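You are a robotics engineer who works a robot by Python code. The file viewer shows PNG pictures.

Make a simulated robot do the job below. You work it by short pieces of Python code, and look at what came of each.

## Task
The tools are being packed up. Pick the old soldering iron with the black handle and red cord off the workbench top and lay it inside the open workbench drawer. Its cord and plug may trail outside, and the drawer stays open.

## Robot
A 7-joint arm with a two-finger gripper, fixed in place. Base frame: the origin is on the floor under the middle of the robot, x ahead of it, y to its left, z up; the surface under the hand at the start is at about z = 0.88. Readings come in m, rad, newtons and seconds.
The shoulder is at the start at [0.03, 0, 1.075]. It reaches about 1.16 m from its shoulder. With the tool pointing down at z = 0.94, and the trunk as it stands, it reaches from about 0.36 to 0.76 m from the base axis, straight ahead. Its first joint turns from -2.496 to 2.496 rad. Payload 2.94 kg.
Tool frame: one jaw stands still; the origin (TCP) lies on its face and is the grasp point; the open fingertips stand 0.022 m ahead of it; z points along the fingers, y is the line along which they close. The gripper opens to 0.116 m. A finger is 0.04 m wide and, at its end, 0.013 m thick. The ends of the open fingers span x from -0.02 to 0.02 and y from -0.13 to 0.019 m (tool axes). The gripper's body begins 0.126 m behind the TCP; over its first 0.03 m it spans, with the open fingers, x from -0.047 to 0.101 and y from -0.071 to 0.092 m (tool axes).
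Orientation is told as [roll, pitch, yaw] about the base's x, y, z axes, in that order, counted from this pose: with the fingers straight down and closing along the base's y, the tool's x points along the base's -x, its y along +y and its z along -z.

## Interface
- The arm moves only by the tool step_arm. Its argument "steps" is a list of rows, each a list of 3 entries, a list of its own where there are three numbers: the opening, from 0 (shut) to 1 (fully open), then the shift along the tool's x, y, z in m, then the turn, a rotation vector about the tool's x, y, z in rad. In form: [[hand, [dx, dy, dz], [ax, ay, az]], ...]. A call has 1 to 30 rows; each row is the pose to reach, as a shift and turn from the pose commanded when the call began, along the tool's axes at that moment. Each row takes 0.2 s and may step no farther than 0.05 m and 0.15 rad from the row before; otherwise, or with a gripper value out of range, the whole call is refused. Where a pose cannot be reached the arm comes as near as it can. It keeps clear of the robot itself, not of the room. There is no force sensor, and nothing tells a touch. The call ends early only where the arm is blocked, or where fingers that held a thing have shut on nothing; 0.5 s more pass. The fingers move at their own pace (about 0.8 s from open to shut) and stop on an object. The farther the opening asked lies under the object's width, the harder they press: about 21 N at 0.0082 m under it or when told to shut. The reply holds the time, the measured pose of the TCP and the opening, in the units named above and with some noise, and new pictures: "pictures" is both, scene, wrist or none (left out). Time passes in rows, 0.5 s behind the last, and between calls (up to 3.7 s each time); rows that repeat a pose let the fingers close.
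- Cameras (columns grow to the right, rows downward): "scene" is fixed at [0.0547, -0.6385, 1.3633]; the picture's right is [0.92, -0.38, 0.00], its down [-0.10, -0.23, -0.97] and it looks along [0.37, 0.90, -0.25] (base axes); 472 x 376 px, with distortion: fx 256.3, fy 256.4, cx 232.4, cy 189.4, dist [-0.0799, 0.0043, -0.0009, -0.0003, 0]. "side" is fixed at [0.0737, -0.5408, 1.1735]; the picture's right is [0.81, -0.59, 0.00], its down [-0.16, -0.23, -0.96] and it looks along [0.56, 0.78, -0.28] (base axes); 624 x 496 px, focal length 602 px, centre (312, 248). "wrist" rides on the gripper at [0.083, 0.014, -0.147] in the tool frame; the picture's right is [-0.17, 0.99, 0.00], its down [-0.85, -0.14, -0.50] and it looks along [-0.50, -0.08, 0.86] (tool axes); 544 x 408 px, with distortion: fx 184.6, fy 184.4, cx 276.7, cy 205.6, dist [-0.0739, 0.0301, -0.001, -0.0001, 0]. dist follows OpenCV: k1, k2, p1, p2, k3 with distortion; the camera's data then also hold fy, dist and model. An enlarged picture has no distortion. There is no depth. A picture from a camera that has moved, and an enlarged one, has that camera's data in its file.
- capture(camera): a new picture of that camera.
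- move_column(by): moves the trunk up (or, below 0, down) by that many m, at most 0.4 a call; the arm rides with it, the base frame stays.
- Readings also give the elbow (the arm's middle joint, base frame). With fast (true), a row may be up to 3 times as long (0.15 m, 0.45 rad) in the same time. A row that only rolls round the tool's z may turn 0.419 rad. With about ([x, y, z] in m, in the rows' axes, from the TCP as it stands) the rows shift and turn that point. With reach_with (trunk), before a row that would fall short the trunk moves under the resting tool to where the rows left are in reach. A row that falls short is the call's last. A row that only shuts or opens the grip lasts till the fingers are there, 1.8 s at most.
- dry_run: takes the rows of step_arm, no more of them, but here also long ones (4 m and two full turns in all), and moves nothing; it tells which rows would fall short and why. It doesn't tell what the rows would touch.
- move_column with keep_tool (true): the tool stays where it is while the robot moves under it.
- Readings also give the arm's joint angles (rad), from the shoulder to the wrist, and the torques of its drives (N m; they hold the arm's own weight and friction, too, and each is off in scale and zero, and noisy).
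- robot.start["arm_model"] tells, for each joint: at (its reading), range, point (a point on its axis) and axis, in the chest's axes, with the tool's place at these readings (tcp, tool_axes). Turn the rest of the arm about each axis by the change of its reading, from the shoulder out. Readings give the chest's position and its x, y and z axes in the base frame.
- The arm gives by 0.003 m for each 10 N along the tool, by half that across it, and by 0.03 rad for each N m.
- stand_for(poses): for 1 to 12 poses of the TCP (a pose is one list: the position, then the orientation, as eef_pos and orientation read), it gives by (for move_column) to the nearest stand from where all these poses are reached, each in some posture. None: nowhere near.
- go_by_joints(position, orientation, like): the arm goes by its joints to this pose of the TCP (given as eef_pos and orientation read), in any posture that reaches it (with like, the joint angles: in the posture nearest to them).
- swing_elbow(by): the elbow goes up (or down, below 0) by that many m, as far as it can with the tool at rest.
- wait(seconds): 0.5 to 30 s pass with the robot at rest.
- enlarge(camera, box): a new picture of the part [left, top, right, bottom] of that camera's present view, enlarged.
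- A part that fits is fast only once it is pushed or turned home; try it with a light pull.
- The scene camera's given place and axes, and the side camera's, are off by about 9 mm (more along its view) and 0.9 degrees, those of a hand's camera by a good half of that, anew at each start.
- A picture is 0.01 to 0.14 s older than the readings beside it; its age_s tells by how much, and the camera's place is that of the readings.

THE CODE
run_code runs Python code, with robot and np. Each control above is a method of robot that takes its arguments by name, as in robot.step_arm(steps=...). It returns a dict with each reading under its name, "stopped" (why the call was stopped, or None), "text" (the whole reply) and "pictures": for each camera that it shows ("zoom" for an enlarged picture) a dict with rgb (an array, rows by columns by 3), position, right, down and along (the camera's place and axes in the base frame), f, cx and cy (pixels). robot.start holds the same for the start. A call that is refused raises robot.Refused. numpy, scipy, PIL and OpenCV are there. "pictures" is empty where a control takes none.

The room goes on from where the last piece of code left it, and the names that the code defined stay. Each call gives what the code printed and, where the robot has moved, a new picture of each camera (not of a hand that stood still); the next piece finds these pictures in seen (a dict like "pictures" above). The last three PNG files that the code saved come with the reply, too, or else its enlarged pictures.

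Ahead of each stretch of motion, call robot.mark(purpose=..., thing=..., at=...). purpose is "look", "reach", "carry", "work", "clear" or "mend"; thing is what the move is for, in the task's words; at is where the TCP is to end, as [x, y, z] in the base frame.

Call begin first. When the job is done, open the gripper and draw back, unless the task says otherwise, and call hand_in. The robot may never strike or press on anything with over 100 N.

Request:
begin()

```text
The code runs in /workdir/runs/start0.
time: 0.0
eef_pos: [0.4302, 0.5374, 1.173]
orientation: [-0.001, 0.002, -0.001]
opening: 0.1159
joint angles: [-0.909, 0.38, -0.012, -0.01, 0.012, 0.681, 0.937]
joint torques: [-0.3, -27.49, -1.14, -5.57, 0.05, 0.04, -0.01]
elbow: [0.2957, 0.3548, 1.4455]
trunk travel left (down, up): [-0.254, 0.236]
chest position: [0.0027, 0.0034, 1.1596]
chest axes: [[1.0, 0.0, -0.0015], [0.0, 1.0, -0.0022], [0.0015, 0.0022, 1.0]]
at 0 s; pictures: scene, wrist, side
```

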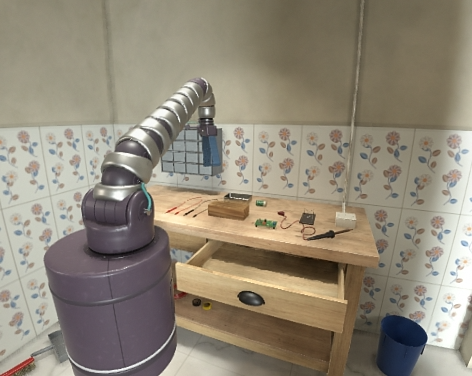

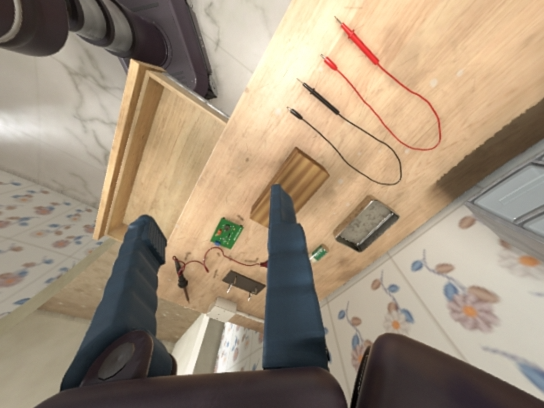

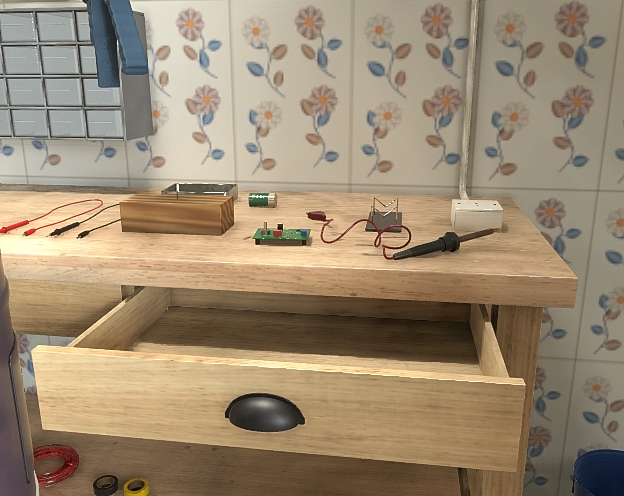

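```python
from PIL import Image
import cv2
print(robot.start.keys())
print(robot.start['arm_model'])
for k,v in robot.start['pictures'].items():
    print(k,{a:b for a,b in v.items() if a!='rgb'})
z1=robot.enlarge(camera='side',box=[290,170,520,290])
z2=robot.enlarge(camera='scene',box=[260,190,370,260])
z3=robot.enlarge(camera='wrist',box=[150,220,290,330])
for i,z in enumerate([z1,z2,z3]):
    p=z['pictures']['zoom']; print(p['rgb'].shape,{a:b for a,b in p.items() if a!='rgb'})
    Image.fromarray(p['rgb']).save(f'z{i}.png')
```

```text
dict_keys(['stopped', 'text', 'time', 'eef_pos', 'orientation', 'opening', 'joint angles', 'joint torques', 'elbow', 'trunk travel left (down, up)', 'chest position', 'chest axes', 'pictures', 'arm_model'])
{'at': [-0.90967, 0.38013, -0.01169, -0.0103, 0.01134, 0.6805, 0.93637], 'range': [[-2.46091, 2.46091], [-0.41888, 0.64577], [-0.62832, 0.62832], [-0.29671, 0.64577], [-2.86234, 2.86234], [-0.68068, 0.68068], [-3.00197, 3.00197]], 'point': [[0.0284, -0.0023, -0.084], [0.0724, 0.0543, 0.1139], [0.1478, 0.1525, 0.1712], [0.2936, 0.3503, 0.2894], [0.3296, 0.3991, 0.3205], [0.4268, 0.5312, 0.2815], [0.4269, 0.5314, 0.2215]], 'axis': [[0.0015, 0.0022, -1.0], [-2.368, 1.8418, 0.0004], [0.515, 0.6626, -1.8154], [-3.2087, 2.3881, -0.0387], [0.5276, 0.7163, 0.4567], [-2.4159, 1.7786, 0.0014], [0.0018, 0.0032, -1.0]], 'slides': [False, False, False, False, False, False, False], 'tcp': [0.4273, 0.532, 0.0185], 'tool_axes': [[-1.0, 0.0002, -0.0018], [0.0002, 1.0, 0.0032], [0.0018, 0.0032, -1.0]]}
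scene {'position': array([ 0.0547, -0.6385,  1.3633]), 'right': array([ 0.9242, -0.3819,  0.    ]), 'down': array([-0.0951, -0.2302, -0.9685]), 'along': array([ 0.3698,  0.8951, -0.2491]), 'f': 256.3, 'cx': 232.4, 'cy': 189.4, 'fy': 256.4, 'dist': array([-0.0799,  0.0043, -0.0009, -0.0003,  0.    ]), 'model': 'radial', 'age_s': 0.104}
wrist {'position': array([0.3475, 0.5513, 1.3204]), 'right': array([ 1.660e-01,  9.861e-01, -1.000e-04]), 'down': array([ 0.8536, -0.1437,  0.5007]), 'along': array([ 0.4937, -0.0833, -0.8656]), 'f': 184.6, 'cx': 276.7, 'cy': 205.6, 'fy': 184.4, 'dist': array([-0.0739,  0.0301, -0.001 , -0.0001,  0.    ]), 'model': 'radial', 'age_s': 0.035}
side {'position': array([ 0.0737, -0.5408,  1.1735]), 'right': array([ 0.8107, -0.5854,  0.    ]), 'down': array([-0.1636, -0.2265, -0.9602]), 'along': array([ 0.5621,  0.7784, -0.2794]), 'f': 602.0, 'cx': 312.0, 'cy': 248.0, 'age_s': 0.052}
(496, 624, 3) {'position': array([ 0.0737, -0.5408,  1.1735]), 'right': array([ 0.8107, -0.5854,  0.    ]), 'down': array([-0.1636, -0.2265, -0.9602]), 'along': array([ 0.5621,  0.7784, -0.2794]), 'f': 1633.4, 'cx': 59.7, 'cy': 296.8, 'age_s': 0.052}
(376, 472, 3) {'position': array([ 0.0547, -0.6385,  1.3633]), 'right': array([ 0.9242, -0.3819,  0.    ]), 'down': array([-0.0951, -0.2302, -0.9685]), 'along': array([ 0.3698,  0.8951, -0.2491]), 'f': 1057.1, 'cx': -114.0, 'cy': 36.5, 'age_s': 0.104}
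(410, 544, 3) {'position': array([0.3475, 0.5513, 1.3204]), 'right': array([ 1.660e-01,  9.861e-01, -1.000e-04]), 'down': array([ 0.8536, -0.1437,  0.5007]), 'along': array([ 0.4937, -0.0833, -0.8656]), 'f': 650.6, 'cx': 481.5, 'cy': -51.1, 'age_s': 0.035}
at 0 s; pictures: z0.png, z1.png, z2.png
```

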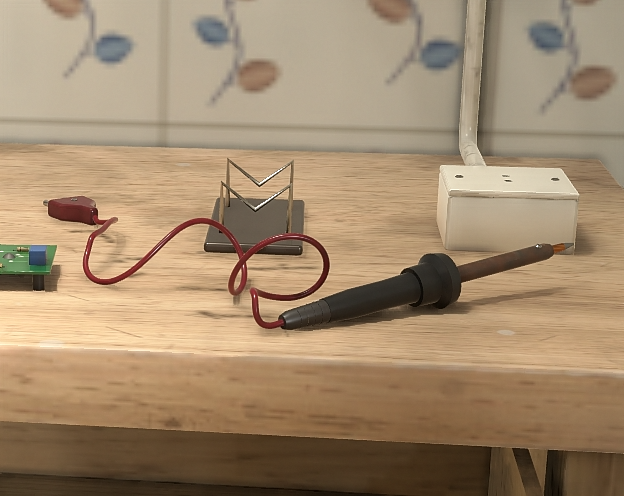

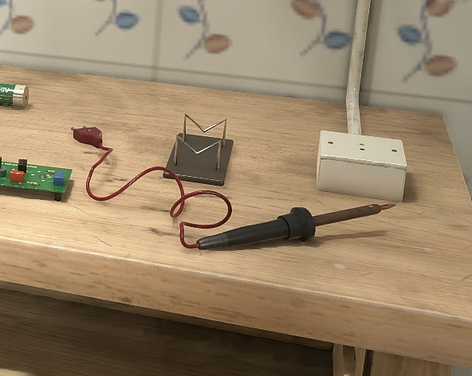

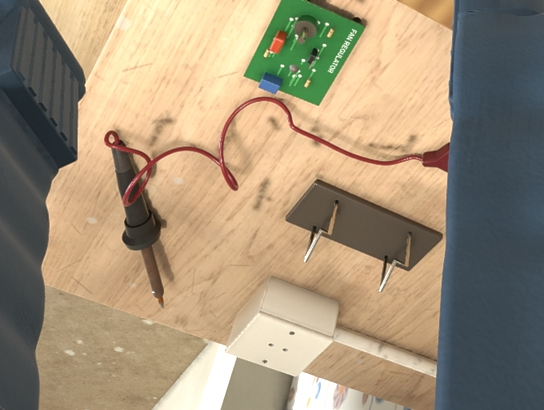

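```python
def ray(p,u,v):
    f=p['f'];fy=p.get('fy',f)
    if 'dist' in p and p['dist'] is not None:
        K=np.array([[f,0,p['cx']],[0,fy,p['cy']],[0,0,1]])
        x,y=cv2.undistortPointsIter(np.array([[[u,v]]],float),K,np.array(p['dist'],float),None,None,(3,100,1e-9))[0,0]
    else: x,y=(u-p['cx'])/f,(v-p['cy'])/fy
    d=np.array(p['along'])+x*np.array(p['right'])+y*np.array(p['down'])
    return np.array(p['position']),d/np.linalg.norm(d)
def tri(obs):
    A=np.zeros((3,3));b=np.zeros(3);rs=[ray(*o) for o in obs]
    for o,d in rs:
        M=np.eye(3)-np.outer(d,d);A+=M;b+=M@o
    X=np.linalg.solve(A,b)
    return X.round(4),[round(float(np.linalg.norm(np.cross(X-o,d))),4) for o,d in rs]
def onz(p,u,v,z):
    o,d=ray(p,u,v);return (o+d*(z-o[2])/d[2]).round(4)
def proj(p,X):
    X=np.array(X,float)-p['position'];c=np.array([X@p['right'],X@p['down'],X@p['along']])
    x,y=c[0]/c[2],c[1]/c[2]
    if 'dist' in p:
        k1,k2,p1,p2,k3=p['dist'];r=x*x+y*y;s=1+k1*r+k2*r*r
        x,y=x*s+2*p1*x*y+p2*(r+2*x*x),y*s+p1*(r+2*y*y)+2*p2*x*y
    return np.array([p['cx']+p['f']*x,p['cy']+p.get('fy',p['f'])*y])
a,b,c=[z['pictures']['zoom'] for z in (z1,z2,z3)]
print('tip',tri([(a,573,245),(b,394,205),(c,163,308)]))
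print('butt',tri([(a,283,321),(b,199,244),(c,117,143)]))
print('collar',tri([(a,445,279),(b,303,224),(c,141,235)]))
print('plug cord',tri([(a,97,217),(b,103,146),(c,423,158)]))
print('stand corner fl',tri([(a,205,246),(b,164,174),(c,317,180)]))
print('stand corner fr',tri([(a,302,248),(b,223,181),(c,286,218)]))
print('box top fl',tri([(a,447,193),(b,320,156),(c,226,346)]))
S=robot.start['pictures']
for k in S: Image.fromarray(S[k]['rgb']).resize((S[k]['rgb'].shape[1]*2,S[k]['rgb'].shape[0]*2),Image.LANCZOS).save(k+'.png')
```

```text
tip (array([0.9516, 0.1091, 0.9119]), [0.0078, 0.0079, 0.0048])
butt (array([0.7332, 0.149 , 0.8897]), [0.0075, 0.0082, 0.0065])
collar (array([0.8473, 0.1263, 0.9015]), [0.0081, 0.0089, 0.0051])
plug cord (array([0.7981, 0.4211, 0.8922]), [0.0072, 0.0076, 0.005])
stand corner fl (array([0.8128, 0.3145, 0.8904]), [0.0082, 0.0082, 0.0047])
stand corner fr (array([0.8612, 0.2679, 0.8911]), [0.0086, 0.0086, 0.0038])
box top fl (array([0.9393, 0.2003, 0.9433]), [0.0167, 0.0118, 0.0245])
at 0 s; pictures: scene.png, wrist.png, side.png
```

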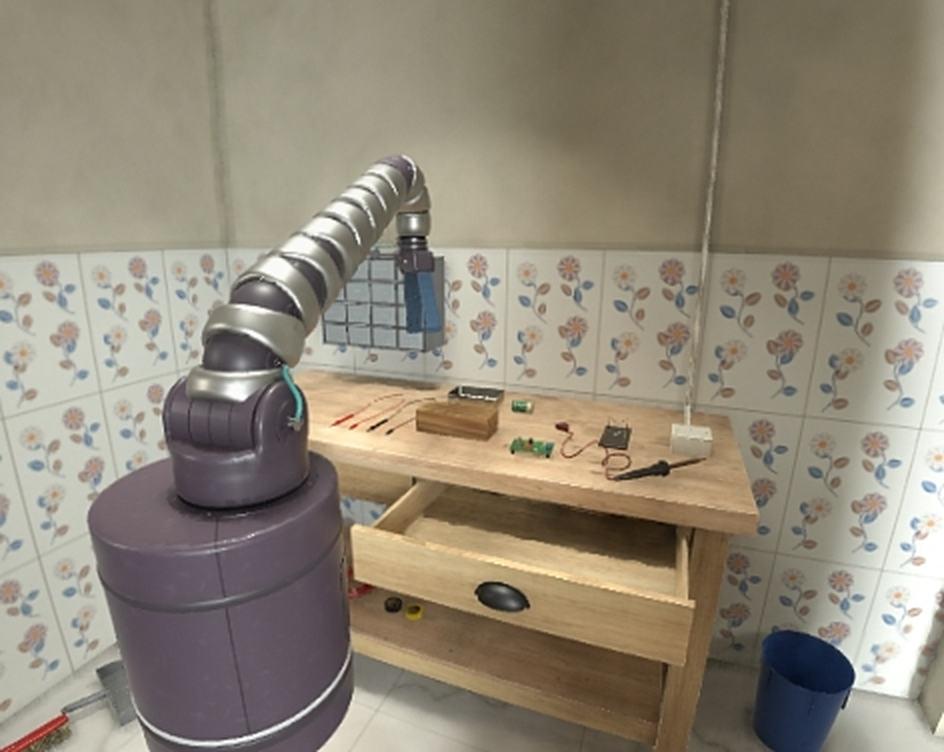

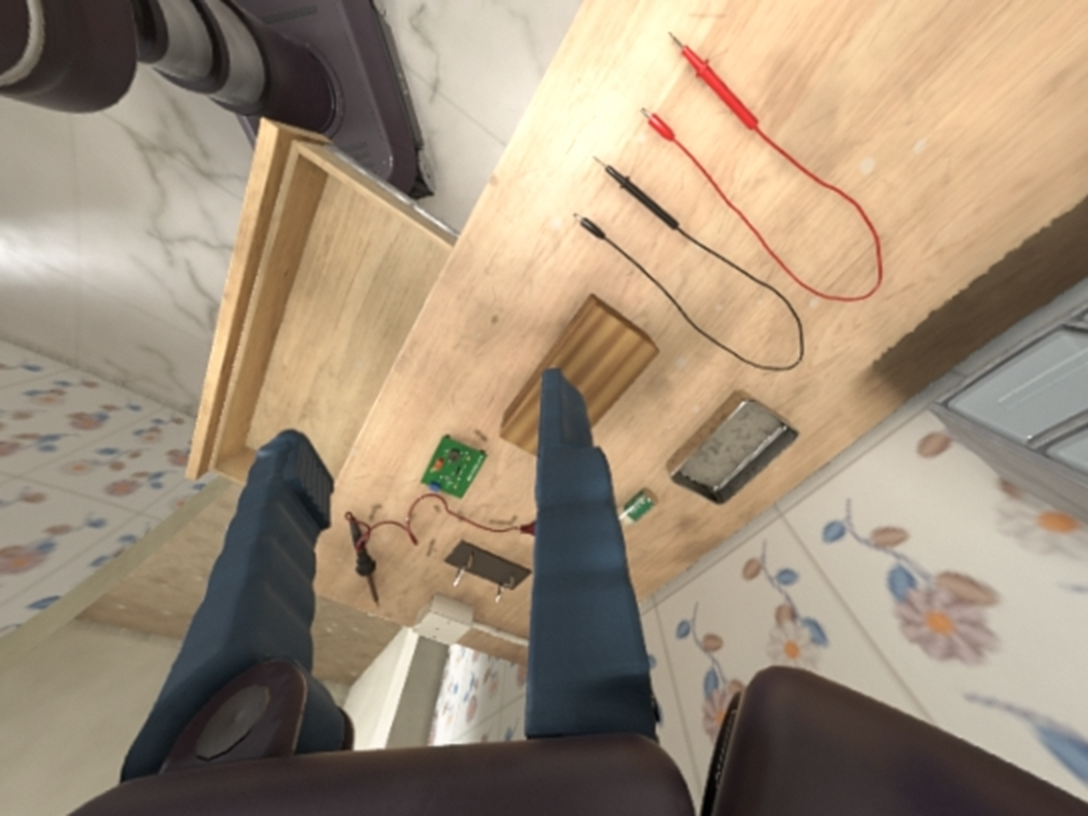

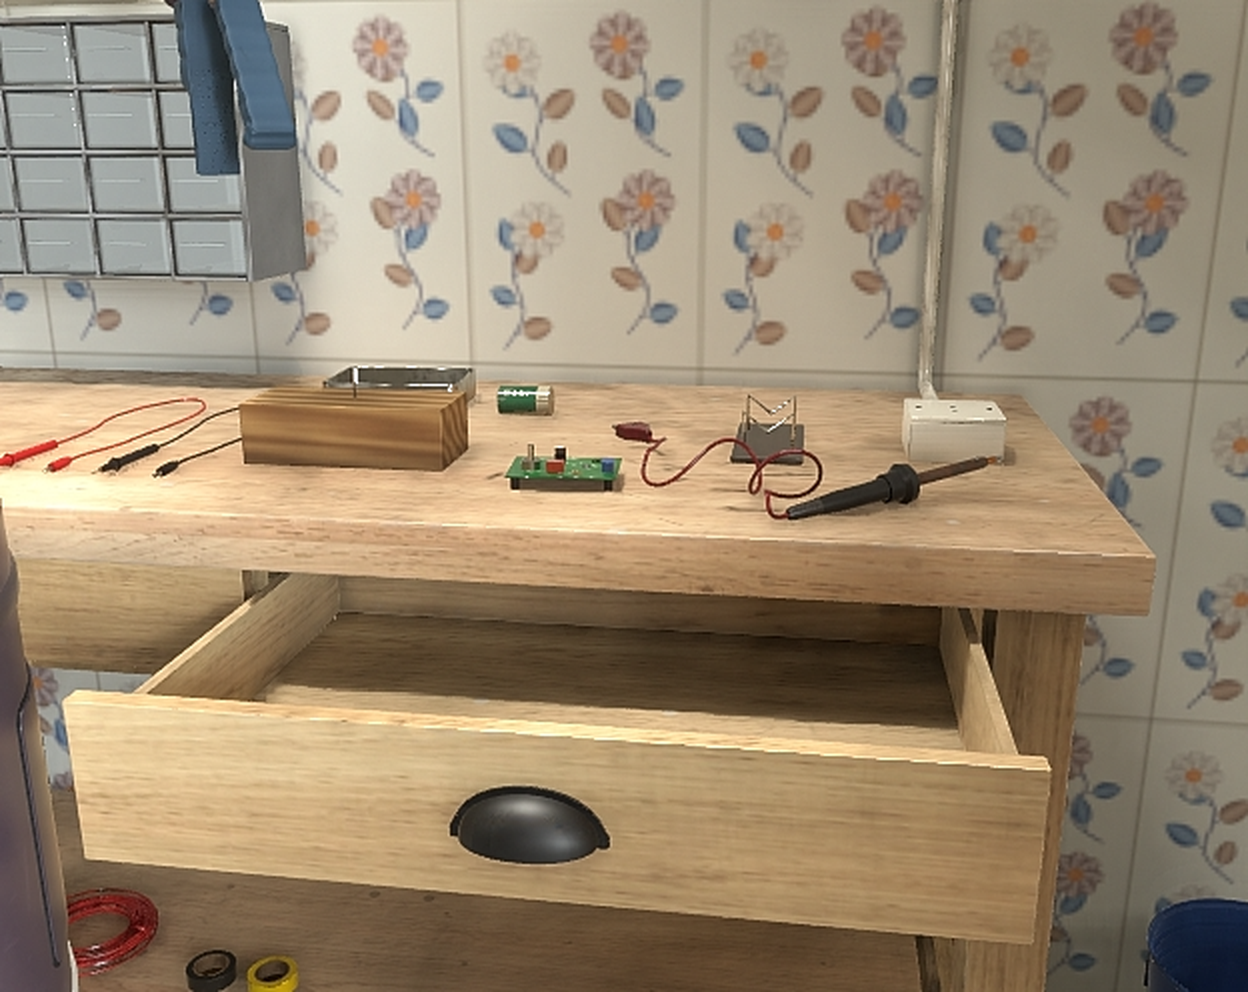

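```python
def zoom(cam,box,name,scale=2):
    p=robot.enlarge(camera=cam,box=box)['pictures']['zoom']
    p=dict(p)
    im=Image.fromarray(p['rgb']);im=im.resize((im.width*scale,im.height*scale),Image.LANCZOS);im.save(name+'.png')
    p['rgb']=np.array(im);p['f']*=scale;p['cx']=(p['cx']+.5)*scale-.5;p['cy']=(p['cy']+.5)*scale-.5
    if 'fy' in p:p['fy']*=scale
    return p
d1=zoom('scene',[165,180,395,345],'d1')
d2=zoom('wrist',[70,45,290,270],'d2')
```

```text
at 0 s; pictures: d1.png, d2.png
```

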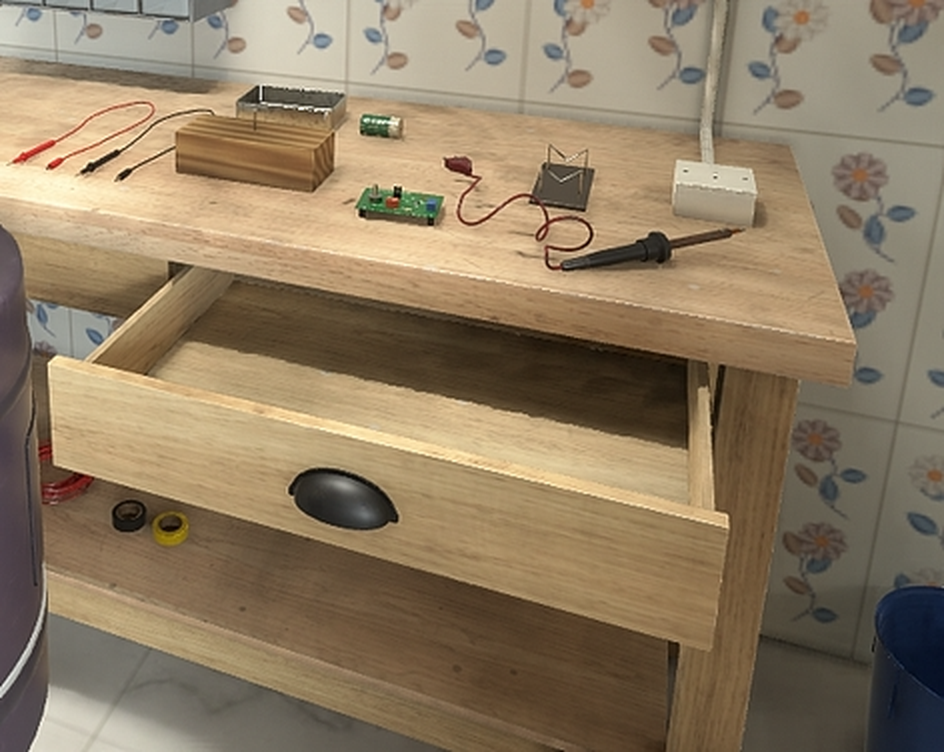

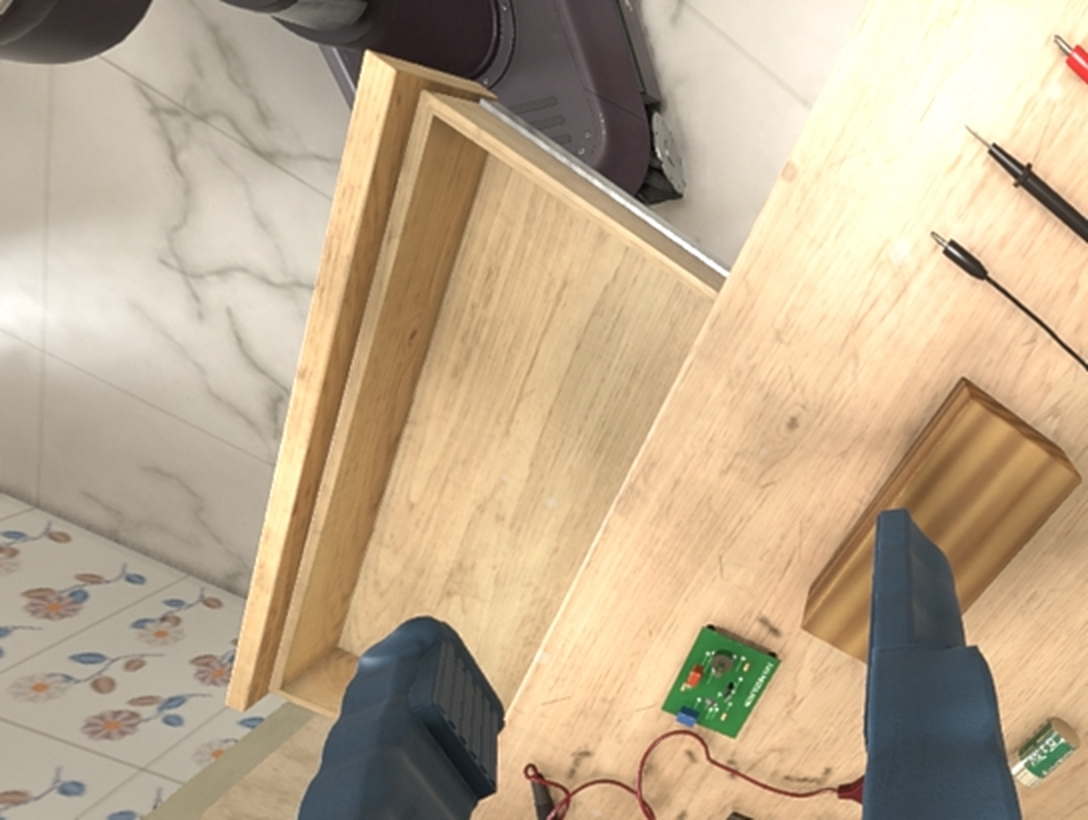

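```python
from scipy.optimize import least_squares
from scipy.spatial.transform import Rotation as Rot
s2=dict(S['side']);s2['f']*=2;s2['cx']=(s2['cx']+.5)*2-.5;s2['cy']=(s2['cy']+.5)*2-.5
OBS={
'tip':[('side',a,573,245),('scene',b,394,205),('w0',c,163,308)],
'butt':[('side',a,283,321),('scene',b,199,244),('w0',c,117,143)],
'plugcord':[('side',a,97,217),('scene',b,103,146),('w0',c,423,158)],
'st_fl':[('side',a,205,246),('scene',b,164,174),('w0',c,317,180)],
'st_fr':[('side',a,302,248),('scene',b,223,181),('w0',c,286,218)],
'pan_l':[('side',s2,64,700),('scene',d1,49,361),('w0',d2,365,50)],
'pan_r':[('side',s2,1049,770),('scene',d1,727,528),('w0',d2,227,704)],
'bench_fr':[('side',s2,1155,556),('scene',d1,856,343)],
'clip':[('side',s2,155,475),('scene',d1,116,181),('w0',d2,932,234)],
'blk_fl':[('side',s2,241,403),('scene',d1,176,133),('w0',d2,968,388)],
'blk_fr':[('side',s2,441,407),('scene',d1,314,149),('w0',d2,803,626)],
'pcb_fl':[('side',s2,506,475),('scene',d1,355,207),('w0',d2,704,627)],
'pcb_fr':[('side',s2,618,479),('scene',d1,437,217),('w0',d2,662,709)],
}
def adj(p,x):
    q=dict(p);R=Rot.from_rotvec(x[3:6]).as_matrix()
    q['position']=np.array(p['position'])+x[:3]
    for k in('right','down','along'):q[k]=R@np.array(p[k])
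    return q
cams=['side','scene','w0']
names=list(OBS)
X0=np.concatenate([tri([o[1:] for o in OBS[n]])[0] for n in names])
def res(x):
    r=[]
    for i,cn in enumerate(cams):
        s=.55 if cn[0]=='w' else 1
        r+=list(x[6*i:6*i+3]/(.006*s))+list(x[6*i+3:6*i+6]/(.01*s))
    P=x[6*len(cams):].reshape(-1,3)
    for n,X in zip(names,P):
        for cn,p,u,v in OBS[n]:
            i=cams.index(cn);r+=list((proj(adj(p,x[6*i:6*i+6]),X)-[u,v])/1.5)
    return np.array(r)
sol=least_squares(res,np.r_[np.zeros(18),X0])
print(sol.cost,sol.x[:18].reshape(3,6).round(4))
P=dict(zip(names,sol.x[18:].reshape(-1,3)))
for n in P:print(n,P[n].round(4))
CA={cn:sol.x[6*i:6*i+6] for i,cn in enumerate(cams)}
```

```text
13.697057449362669 [[ 0.0029 -0.0009 -0.0004 -0.0033 -0.0019 -0.0037]
 [ 0.0069 -0.0015 -0.003  -0.0126 -0.0054 -0.0074]
 [-0.003   0.0007  0.001   0.0016  0.0031 -0.0068]]
tip [0.9579 0.0974 0.9068]
butt [0.7385 0.1376 0.8839]
plugcord [0.8091 0.4143 0.8832]
st_fl [0.8221 0.3055 0.8823]
st_fr [0.8703 0.2581 0.8836]
pan_l [0.2038 0.2517 0.8245]
pan_r [ 0.6468 -0.1802  0.8238]
bench_fr [ 0.8979 -0.0882  0.8793]
clip [0.3573 0.5722 0.8801]
blk_fl [0.4402 0.5786 0.9351]
blk_fr [0.5838 0.4429 0.9384]
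pcb_fl [0.5987 0.3517 0.8918]
pcb_fr [0.675  0.2881 0.8909]
at 0 s; pictures: none, as the robot has not moved
```

```python
U=(P['pan_r']-P['pan_l']);U[2]=0;U/=np.linalg.norm(U);N=np.array([-U[1],U[0],0])
un=lambda X:np.array([X@U,X@N,X[2]]).round(4)
print(U,N,np.degrees(np.arctan2(U[1],U[0])))
for n in P:print(n,un(P[n]))
A_=adj(a,CA['side']);B_=adj(b,CA['scene']);C_=adj(c,CA['w0']);D1=adj(d1,CA['scene']);D2=adj(d2,CA['w0']);S2=adj(s2,CA['side'])
X,e=tri([(A_,328,268),(B_,231,207),(C_,128,204)]);print('loop',X,e,un(X))
X,e=tri([(A_,254,291),(B_,181,224),(C_,110,133)]);print('kink',X,e,un(X))
X,e=tri([(A_,445,279),(B_,303,224),(C_,141,235)]);print('collar',X,e,un(X))
for z in(.82,.81,.80,.79):
    print(z,'inner top FL',un(onz(D2,435,115,z)),'inner top FR',un(onz(D2,282,686,z)),'left inner at bench',un(onz(D2,714,302,z)), 'side: right inner',un(onz(S2,1008,755,z)),un(onz(S2,958,610,z)),'left inner',un(onz(S2,147,694,z)), 'scene right inner',un(onz(D1,704,505,z)))
for z in(.74,.73,.72,.71,.70):
    print(z,'floor FL',un(onz(D2,487,153,z)),'floor FR',un(onz(D2,338,647,z)),'side back L',un(onz(S2,338,612,z)),'back R',un(onz(S2,940,645,z)))
print('bench edge',un(onz(D2,730,272,.88)),un(onz(D2,510,712,.88)))
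yaw=np.arctan2(*(P['tip']-P['butt'])[[1,0]]);print(yaw)
print(robot.stand_for(poses=[[0.815,0.14,0.905,0,0,yaw],[0.815,0.14,1.02,0,0,yaw],[0.6,0.03,0.745,0,0,-0.5],[0.6,0.03,1.0,0,0,-0.5]])['text'])
for p in [[0.815,0.14,0.905,0,0,yaw],[0.815,0.14,1.02,0,0,yaw],[0.6,0.03,0.745,0,0,-0.5],[0.6,0.03,1.0,0,0,-0.5]]:
    print(p,robot.stand_for(poses=[p])['text'])
```

```text
[ 0.71594059 -0.69816121  0.        ] [0.69816121 0.71594059 0.        ] -44.27966303231159
tip [0.6178 0.7385 0.9068]
butt [0.4326 0.6141 0.8839]
plugcord [0.29   0.8615 0.8832]
st_fl [0.3753 0.7926 0.8823]
st_fr [0.4429 0.7924 0.8836]
pan_l [-0.0298  0.3225  0.8245]
pan_r [0.5889 0.3225 0.8238]
bench_fr [0.7044 0.5638 0.8793]
clip [-0.1437  0.6591  0.8801]
blk_fl [-0.0888  0.7216  0.9351]
blk_fr [0.1087 0.7246 0.9384]
pcb_fl [0.183  0.6698 0.8918]
pcb_fr [0.2821 0.6775 0.8909]
loop [0.7826 0.1442 0.9131] [0.0049, 0.0016, 0.0042] [0.4596 0.6496 0.9131]
kink [0.7193 0.1472 0.9015] [0.0031, 0.004, 0.0069] [0.4122 0.6076 0.9015]
collar [0.8531 0.1147 0.8962] [0.0014, 0.0013, 0.0002] [0.5307 0.6777 0.8962]
0.82 inner top FL [-0.0197  0.3635  0.82  ] inner top FR [0.5375 0.362  0.82  ] left inner at bench [-0.0205  0.5584  0.82  ] side: right inner [0.5698 0.346  0.82  ] [0.5681 0.5842 0.82  ] left inner [0.014  0.3463 0.82  ] scene right inner [0.5734 0.3484 0.82  ]
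0.81 inner top FL [-0.0173  0.358   0.81  ] inner top FR [0.551  0.3566 0.81  ] left inner at bench [-0.0182  0.5569  0.81  ] side: right inner [0.5736 0.3653 0.81  ] [0.572  0.6102 0.81  ] left inner [0.0021 0.3656 0.81  ] scene right inner [0.575  0.3626 0.81  ]
0.8 inner top FL [-0.0149  0.3526  0.8   ] inner top FR [0.5645 0.3512 0.8   ] left inner at bench [-0.0158  0.5553  0.8   ] side: right inner [0.5775 0.3845 0.8   ] [0.5758 0.6362 0.8   ] left inner [-0.0097  0.3849  0.8   ] scene right inner [0.5765 0.3767 0.8   ]
0.79 inner top FL [-0.0125  0.3472  0.79  ] inner top FR [0.578  0.3456 0.79  ] left inner at bench [-0.0135  0.5538  0.79  ] side: right inner [0.5813 0.4038 0.79  ] [0.5796 0.6622 0.79  ] left inner [-0.0216  0.4041  0.79  ] scene right inner [0.578  0.3909 0.79  ]
0.74 floor FL [0.0011 0.3587 0.74  ] floor FR [0.5507 0.3601 0.74  ] side back L [0.0069 0.696  0.74  ] back R [0.5724 0.7021 0.74  ]
0.73 floor FL [0.0035 0.3539 0.73  ] floor FR [0.5626 0.3553 0.73  ] side back L [-0.003   0.7198  0.73  ] back R [0.5757 0.7261 0.73  ]
0.72 floor FL [0.0059 0.3491 0.72  ] floor FR [0.5745 0.3505 0.72  ] side back L [-0.0128  0.7436  0.72  ] back R [0.5789 0.75   0.72  ]
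0.71 floor FL [0.0084 0.3444 0.71  ] floor FR [0.5863 0.3459 0.71  ] side back L [-0.0226  0.7674  0.71  ] back R [0.5821 0.774  0.71  ]
0.7 floor FL [0.0108 0.3396 0.7   ] floor FR [0.5982 0.3411 0.7   ] side back L [-0.0325  0.7912  0.7   ] back R [0.5853 0.7979 0.7   ]
bench edge [-0.0557  0.5682  0.88  ] [0.3741 0.5682 0.88  ]
-0.18124520113744377
by: None
[0.815, 0.14, 0.905, 0, 0, np.float64(-0.18124520113744377)] by: None
[0.815, 0.14, 1.02, 0, 0, np.float64(-0.18124520113744377)] by: None
[0.6, 0.03, 0.745, 0, 0, -0.5] by: 0.0
[0.6, 0.03, 1.0, 0, 0, -0.5] by: 0.0
at 0 s; pictures: scene, wrist, side
```

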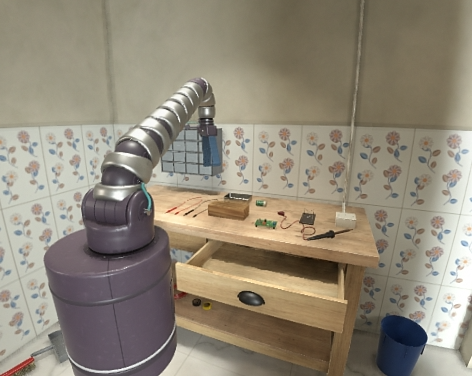

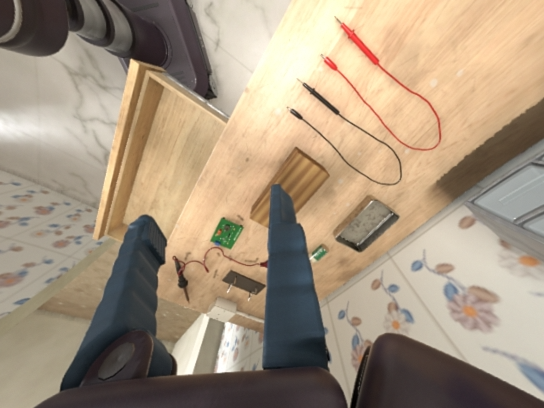

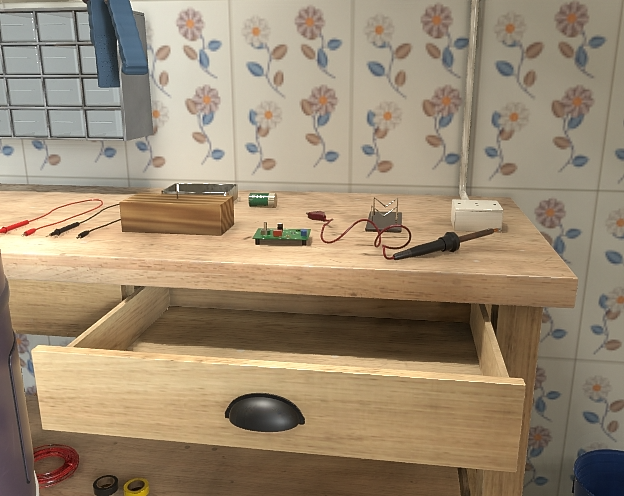

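```python
def fromun(u,n,z): return U*u+N*n+np.array([0,0,z])
for t in(8,12,16,20,25,30):
    th=-np.radians(t)
    g=[0.81,0.135,0.905,0,th,yaw];pg=[0.81-0.1*np.sin(-th),0.145,1.0,0,th,yaw]
    pl=list(fromun(.40,.45,.75))+[0,th,-0.7];pp=list(fromun(.40,.45,.97))+[0,th,-0.7]
    print(t,[robot.stand_for(poses=[list(map(float,p))])['text'] for p in(g,pg,pl,pp)],robot.stand_for(poses=[list(map(float,p)) for p in(g,pg,pl,pp)])['text'])
```

```text
8 ['by: None', 'by: None', 'by: 0.0', 'by: 0.0'] by: None
12 ['by: 0.0', 'by: 0.1', 'by: 0.0', 'by: 0.0'] by: 0.0
16 ['by: 0.0', 'by: 0.1', 'by: 0.0', 'by: 0.0'] by: 0.0
20 ['by: 0.0', 'by: 0.0', 'by: 0.0', 'by: 0.0'] by: 0.0
25 ['by: 0.0', 'by: 0.0', 'by: 0.0', 'by: 0.0'] by: 0.0
30 ['by: 0.0', 'by: 0.0', 'by: 0.0', 'by: 0.0'] by: 0.0
at 0 s; pictures: scene, wrist, side
```

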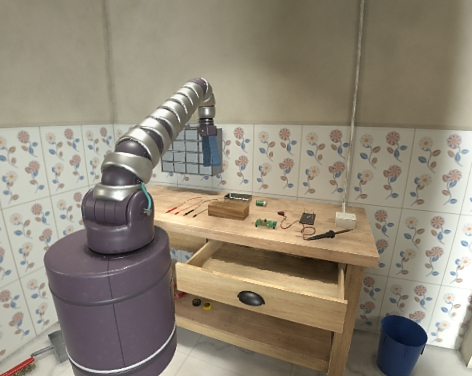

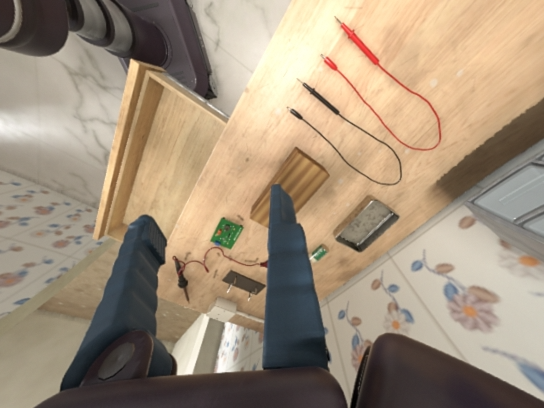

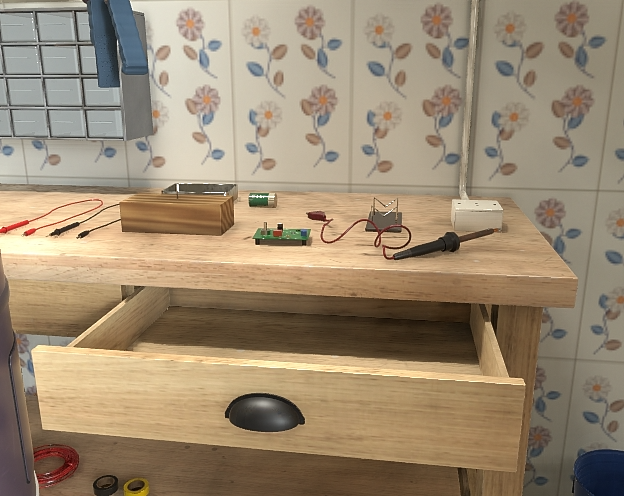

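```python
from scipy.spatial.transform import Slerp
R0=Rot.from_matrix(np.diag([-1.,1,-1]))
def Rof(rpy): return Rot.from_euler('xyz',rpy)*R0
cur={'p':np.array(robot.start['eef_pos']),'R':Rof(robot.start['orientation'])}
def rows(poses):
    Ri=cur['R'].inv()
    return [[float(h),[float(v) for v in Ri.apply(np.array(p)-cur['p'])],[float(v) for v in (Ri*R).as_rotvec()]] for h,p,R in poses]
for t in(12,14,16,18):
    th=-np.radians(t);Rg=Rof([0,th,yaw]);Rp=Rof([0,th,-0.7])
    zt=Rg.apply([0,0,1]);g=np.array([0.812,0.138,0.908])
    ps=[(.5,g-.08*zt,Rg),(.5,g-.04*zt,Rg),(.5,g,Rg),(0,g-.06*zt,Rg),(0,fromun(.44,.45,.95),Rp),(0,fromun(.40,.45,.85),Rp),(0,fromun(.40,.45,.75),Rp),(.4,fromun(.40,.45,1.0),Rp)]
    print(t,robot.dry_run(steps=rows(ps))['text'])
```

```text
12 every row is in reach
14 every row is in reach
16 every row is in reach
18 every row is in reach
at 0 s; pictures: scene, wrist, side
```

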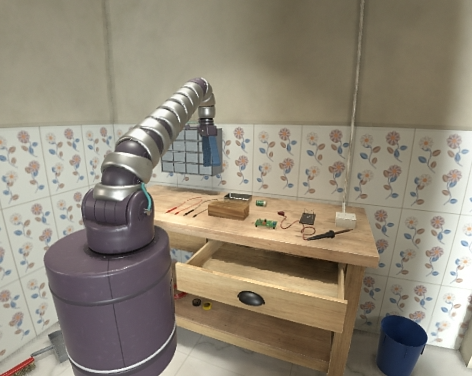

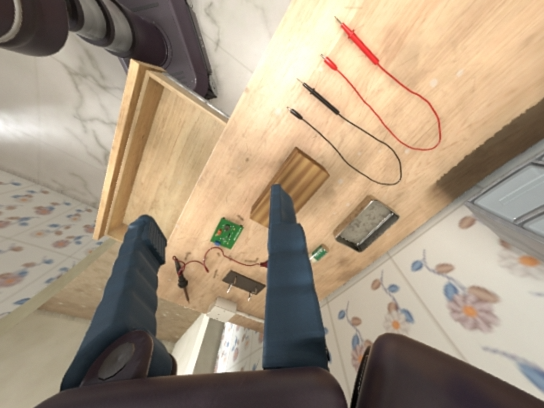

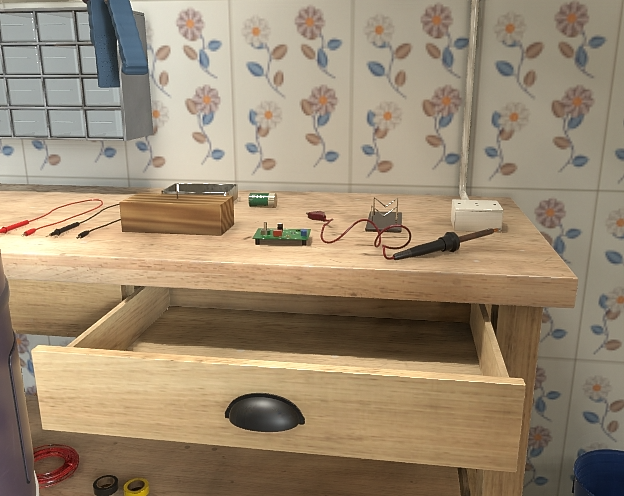

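```python
from scipy.interpolate import BSpline
cur['h']=1.0
def curve(pts,n,ease=True):
    pts=np.array(pts,float);k=min(3,len(pts)-1)
    kn=np.r_[[0]*k,np.linspace(0,1,len(pts)-k+1),[1]*k]
    D=BSpline(kn,pts,k)(np.linspace(0,1,600));L=np.r_[0,np.cumsum(np.linalg.norm(np.diff(D,axis=0),axis=1))]
    t=np.arange(1,n+1)/n;s=(0.75*(3*t*t-2*t**3)+0.25*t) if ease else t
    return np.array([[np.interp(x*L[-1],L,D[:,j]) for j in range(3)] for x in s]),s
def plan(pts,R,h,n):
    ps,s=curve([cur['p']]+list(pts),n)
    sl=Slerp([0,1],Rot.concatenate([cur['R'],R]))
    return [(cur['h']+(h-cur['h'])*min(x,1),p,sl(min(x,1))) for p,x in zip(ps,s)]
def go(ps,**k):
    r=robot.step_arm(steps=rows(ps),**k)
    if r['stopped'] is None: cur.update(h=ps[-1][0],p=np.array(ps[-1][1]),R=ps[-1][2])
    else: cur.update(p=np.array(r['eef_pos']),R=Rof(r['orientation']))
    print(r['text']);return r
th=-np.radians(14);Rg=Rof([0,th,yaw]);zt=Rg.apply([0,0,1]);g=np.array([0.815,0.138,0.908])
pre=g-.08*zt
ps=plan([np.array([0.66,0.30,1.13]),pre-0.07*zt,pre],Rg,0.5,18)
print(max(np.linalg.norm(np.diff([p[1] for p in ps],axis=0),axis=1)))
d=robot.dry_run(steps=rows(ps))['text'];print(d)
if 'every row' in d:
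    robot.mark(purpose='reach',thing='soldering iron',at=[float(v) for v in g])
    r=go(ps)
    w1=zoom('wrist',[170,90,370,290],'w1');s1=zoom('side',[340,130,520,280],'s1');c1=zoom('scene',[275,185,365,255],'c1')
```

```text
0.04466035438596238
every row is in reach
time: 4.1
eef_pos: [0.7982, 0.1422, 0.9847]
orientation: [0.0, -0.24, -0.177]
opening: 0.058
joint angles: [-0.468, 0.469, 0.166, 0.024, -0.127, 0.464, 0.319]
joint torques: [0.19, -22.64, -3.21, -19.4, -0.31, 2.69, 0.04]
elbow: [0.4992, 0.1258, 1.3173]
joints allow a turn about the tool's z of: [2.618, -3.491]
trunk travel left (down, up): [-0.254, 0.236]
chest position: [0.0025, 0.0006, 1.1597]
chest axes: [[1.0, 0.0001, -0.0026], [-0.0001, 1.0, -0.0008], [0.0026, 0.0008, 1.0]]
at 4 s; pictures: scene, wrist, side, w1.png, s1.png, c1.png
```

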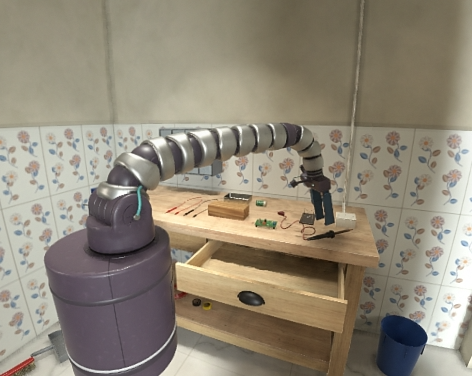

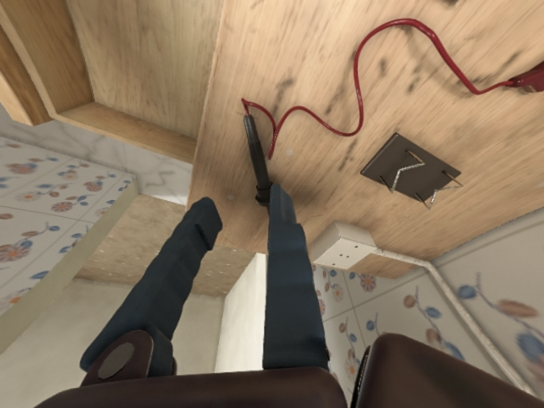

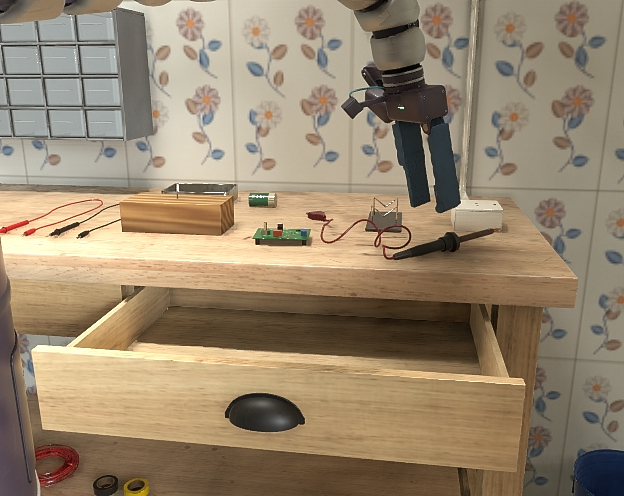

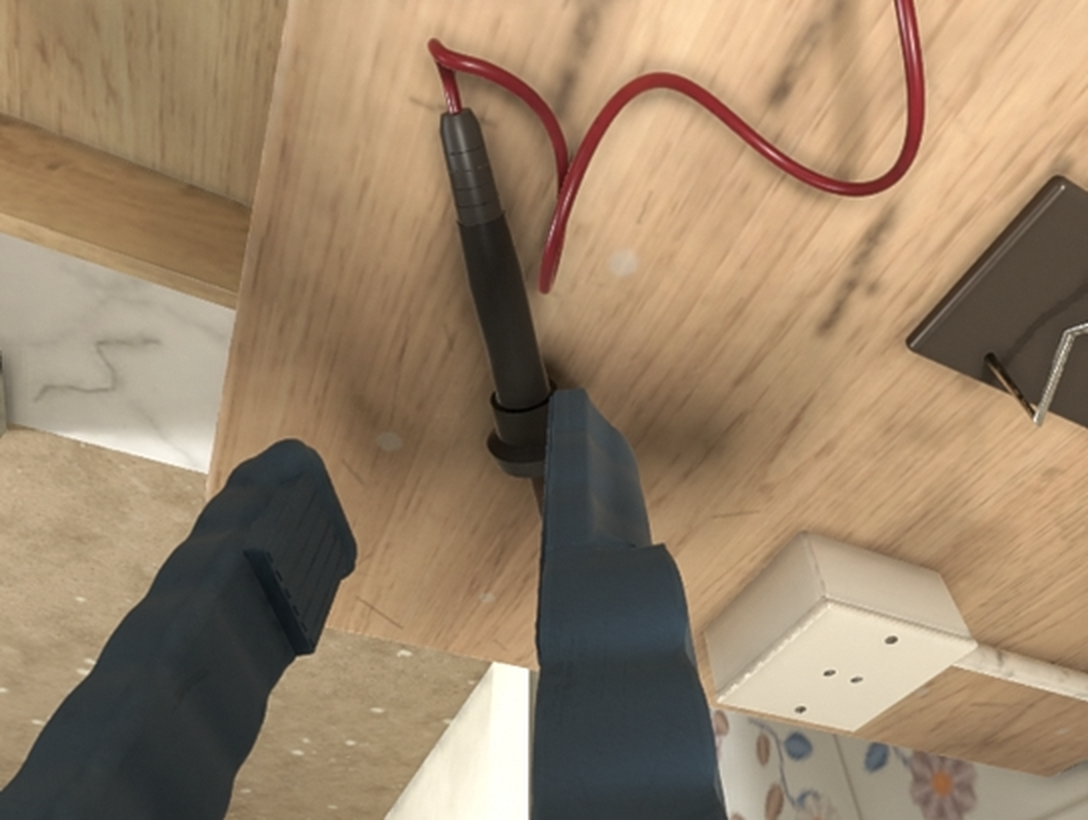

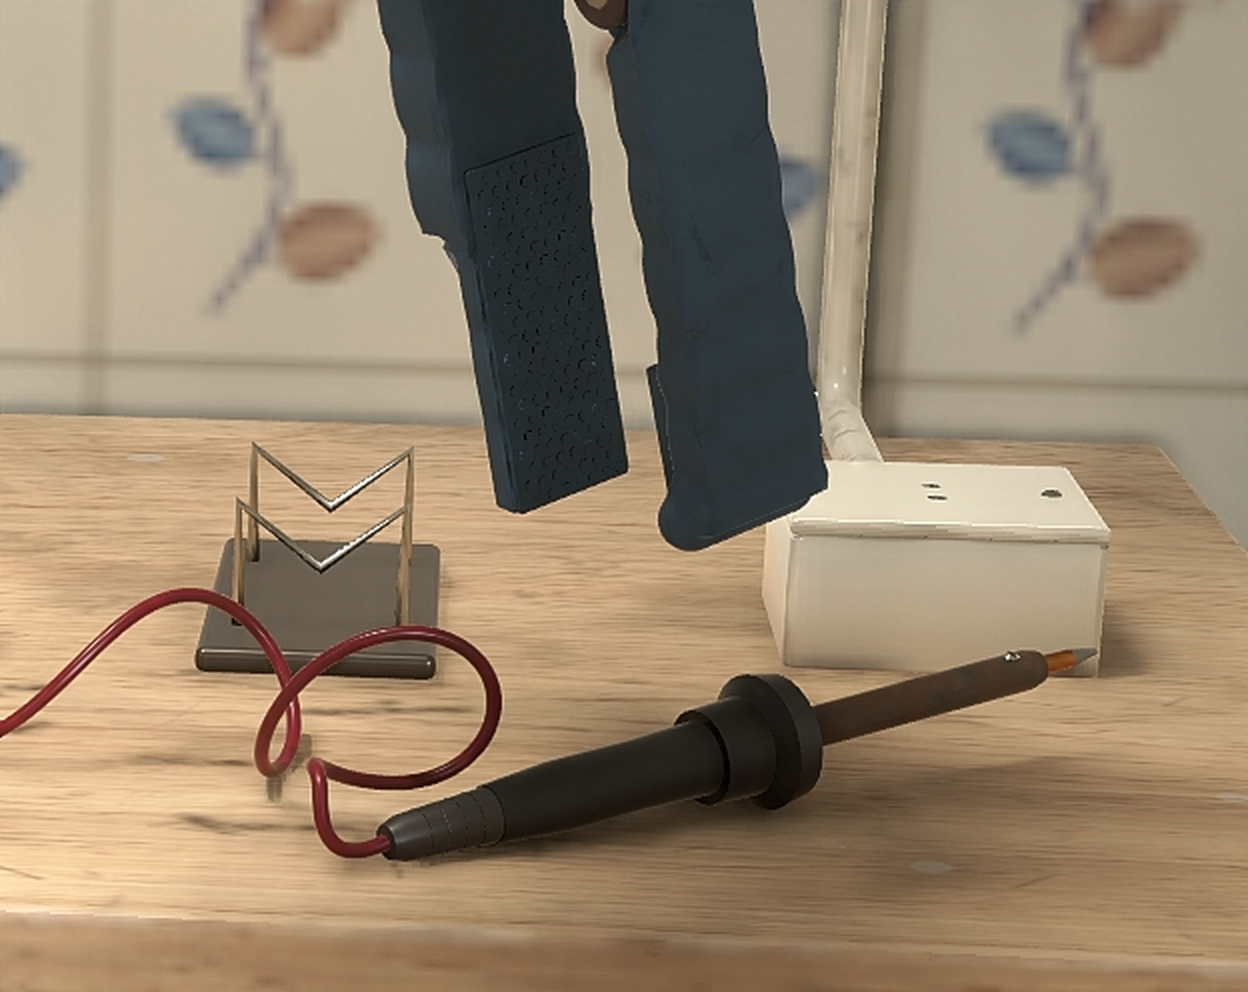

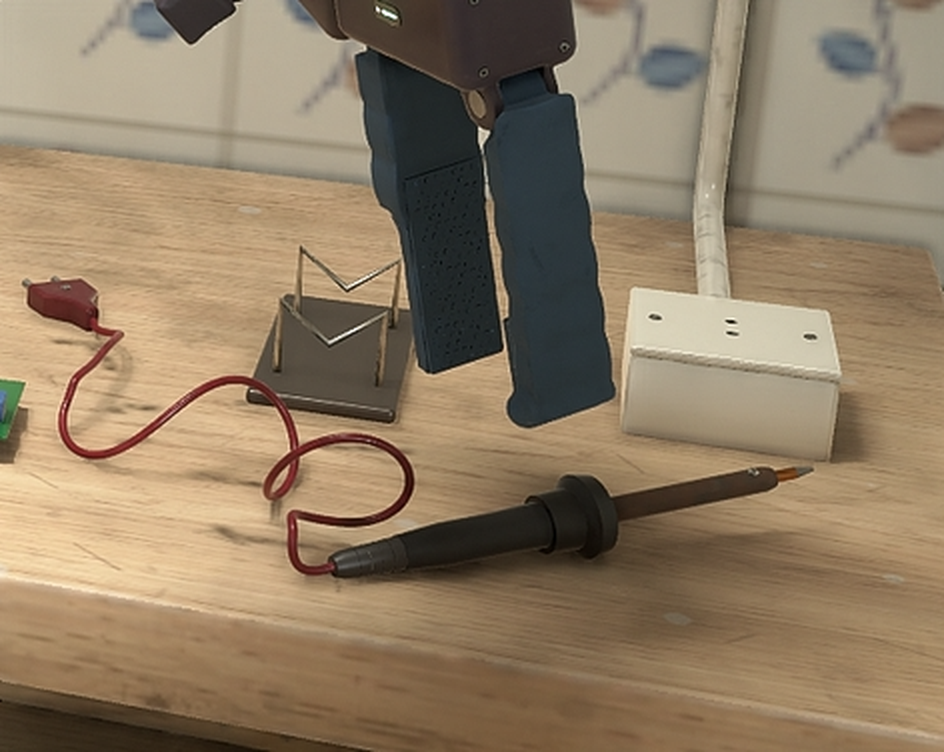

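```python
T={'w0':(np.array(robot.start['eef_pos']),Rof(robot.start['orientation'])),'w1':(np.array(r['eef_pos']),Rof(r['orientation']))}
OBS['butt']+=[('side',s1,386,842),('scene',c1,333,565),('w1',w1,455,112)]
OBS['tip']+=[('side',s1,1095,652),('scene',c1,813,469)]
OBS['spot1']=[('side',s1,931,867),('scene',c1,677,618),('w1',w1,388,441)]
OBS['spot2']=[('scene',c1,403,526),('w1',w1,623,263),('w0',c,178,181)]
OBS['spot3']=[('side',s1,1232,798),('scene',c1,892,578),('w1',w1,487,598)]
OBS['hole_l']=[('scene',c1,655,317),('w1',w1,891,639),('w0',c,291,333),('side',a,459,176)]
OBS['hole_r']=[('scene',c1,810,337),('w1',w1,800,709),('w0',c,264,361),('side',s1,1051,493)]
OBS['relief']=[('side',s1,494,813),('scene',c1,402,554),('w1',w1,481,218)]
OBS['f1']=[('side',s1,519,513),('scene',c1,431,373),('w1',w1,553,391)]
OBS['f2']=[('side',s1,628,471),('scene',c1,501,353)]
KN={'f1':T['w1'][0]+T['w1'][1].apply([.019,0,.022]),'f2':T['w1'][0]+T['w1'][1].apply([-.019,0,.022])}
names=list(OBS);X0=np.concatenate([tri([o[1:] for o in OBS[n]])[0] for n in names])
def camx(x):
    o={'side':x[:6],'scene':x[6:12]}
    for j,k in enumerate(T):
        R=T[k][1];o[k]=np.r_[R.apply(x[12:15]),R.apply(x[15:18])]+x[18+6*j:24+6*j]
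    return o
def res(x):
    nc=18+6*len(T)
    r=list(x[:nc]/np.r_[[.006]*3,[.01]*3,[.006]*3,[.01]*3,[.003]*3,[.006]*3,([.001]*3+[.003]*3)*len(T)])
    cx=camx(x)
    for n,X in zip(names,x[nc:].reshape(-1,3)):
        if n in KN:r+=list((X-KN[n])/.001)
        for cn,p,u,v in OBS[n]: r+=list((proj(adj(p,cx[cn]),X)-[u,v])/(3 if p is s1 or p is c1 or p is w1 else 1.5))
    return np.array(r)
sol=least_squares(res,np.r_[np.zeros(30),X0],loss='soft_l1')
print(sol.cost,sol.x[:30].reshape(5,6).round(4));CA=camx(sol.x)
P=dict(zip(names,sol.x[30:].reshape(-1,3)))
for n in P:print(n,P[n].round(4),un(P[n]))
print(KN)
W1=adj(w1,CA['w1']);S1=adj(s1,CA['side']);C1=adj(c1,CA['scene'])
print('loop',tri([(S1,496,700),(C1,411,480),(W1,545,288)]))
print('step',tri([(S1,703,759),(C1,542,524),(W1,523,407)]))
print('handle width',np.linalg.norm(onz(W1,484,350,.892)-onz(W1,537,340,.892)))
```

```text
18.486404380763492 [[-0.0009 -0.0027  0.0014 -0.0038 -0.0023 -0.0068]
 [ 0.0035 -0.0038 -0.0004 -0.0126 -0.0045 -0.0102]
 [ 0.0042  0.0038 -0.0004  0.0001 -0.0006  0.0112]
 [ 0.     -0.0003  0.0002 -0.0013 -0.0007 -0.0019]
 [-0.0001  0.0007 -0.0002  0.0012  0.0003  0.0005]]
tip [0.9575 0.0936 0.9086] [0.6202 0.7355 0.9086]
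butt [0.7377 0.1349 0.8848] [0.434  0.6116 0.8848]
plugcord [0.8101 0.4126 0.884 ] [0.292  0.8609 0.884 ]
st_fl [0.8227 0.3032 0.8832] [0.3773 0.7914 0.8832]
st_fr [0.8708 0.2553 0.8847] [0.4452 0.7907 0.8847]
pan_l [0.203  0.2536 0.8241] [-0.0318  0.3233  0.8241]
pan_r [ 0.6446 -0.1837  0.8252] [0.5897 0.3185 0.8252]
bench_fr [ 0.8958 -0.0926  0.881 ] [0.706  0.5591 0.881 ]
clip [0.358  0.5736 0.8804] [-0.1441  0.6606  0.8804]
blk_fl [0.4409 0.5797 0.9358] [-0.089   0.7228  0.9358]
blk_fr [0.5844 0.4427 0.9388] [0.1093 0.7249 0.9388]
pcb_fl [0.599  0.351  0.8922] [0.1838 0.6695 0.8922]
pcb_fr [0.6752 0.2866 0.8916] [0.2833 0.6766 0.8916]
spot1 [0.8426 0.0522 0.88  ] [0.5668 0.6257 0.88  ]
spot2 [0.8023 0.1653 0.8791] [0.459  0.6785 0.8791]
spot3 [0.9544 0.0452 0.8801] [0.6517 0.6987 0.8801]
hole_l [1.0005 0.2277 0.9254] [0.5574 0.8615 0.9254]
hole_r [1.0487 0.1799 0.9255] [0.6252 0.8609 0.9255]
relief [0.7678 0.1287 0.8879] [0.4598 0.6282 0.8879]
f1 [0.7866 0.1438 0.9595] [0.4628 0.6521 0.9595]
f2 [0.8204 0.1386 0.9671] [0.4906 0.672  0.9671]
{'f1': array([0.78518067, 0.14452879, 0.95881421]), 'f2': array([0.82151484, 0.13802963, 0.96784691])}
loop (array([0.7832, 0.1439, 0.912 ]), [0.0008, 0.0004, 0.0012])
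step (array([0.8322, 0.1166, 0.8955]), [0.0018, 0.0012, 0.003])
handle width 0.018939112967612828
at 4 s; pictures: none, as the robot has not moved
```

```python
tf=lambda X:T['w1'][1].inv().apply(X-T['w1'][0]).round(4)
X,e=tri([(S1,690,550),(C1,527,427),(W1,290,440)]);print(tf(X),e)
X,e=tri([(S1,648,368),(C1,505,319),(W1,246,550)]);print('pad top',tf(X),e)
ax=P['tip']-P['butt'];yaw=np.arctan2(ax[1],ax[0]);e1=np.array([np.cos(yaw),np.sin(yaw),0]);e2=np.array([-e1[1],e1[0],0])
Rg=Rof([0,th,yaw]);zt=Rg.apply([0,0,1])
g=P['butt']+e1*.0695+e2*.0125;g[2]=.909;print(g,yaw,cur['p'],r['eef_pos'])
for nm,p in(('o1',S1),('o2',W1)):
    im=p['rgb'].copy()
    q=[proj(p,g+Rg.apply(v)) for v in([.02,0,-.03],[.02,0,.022],[-.02,0,.022],[-.02,0,-.03])]
    cv2.polylines(im,[np.int32(q)],False,(0,255,0),2);Image.fromarray(im).save(nm+'.png')
```

```text
[ 0.0163 -0.0692  0.0173] [0.0004, 0.0011, 0.0013]
pad top [ 0.0154 -0.0629 -0.0277] [0.0007, 0.0003, 0.0004]
[0.80827255 0.13431604 0.909     ] -0.18568347888457043 [0.79596326 0.1414886  0.98562366] [0.7982, 0.1422, 0.9847]
at 4 s; pictures: o1.png, o2.png
```

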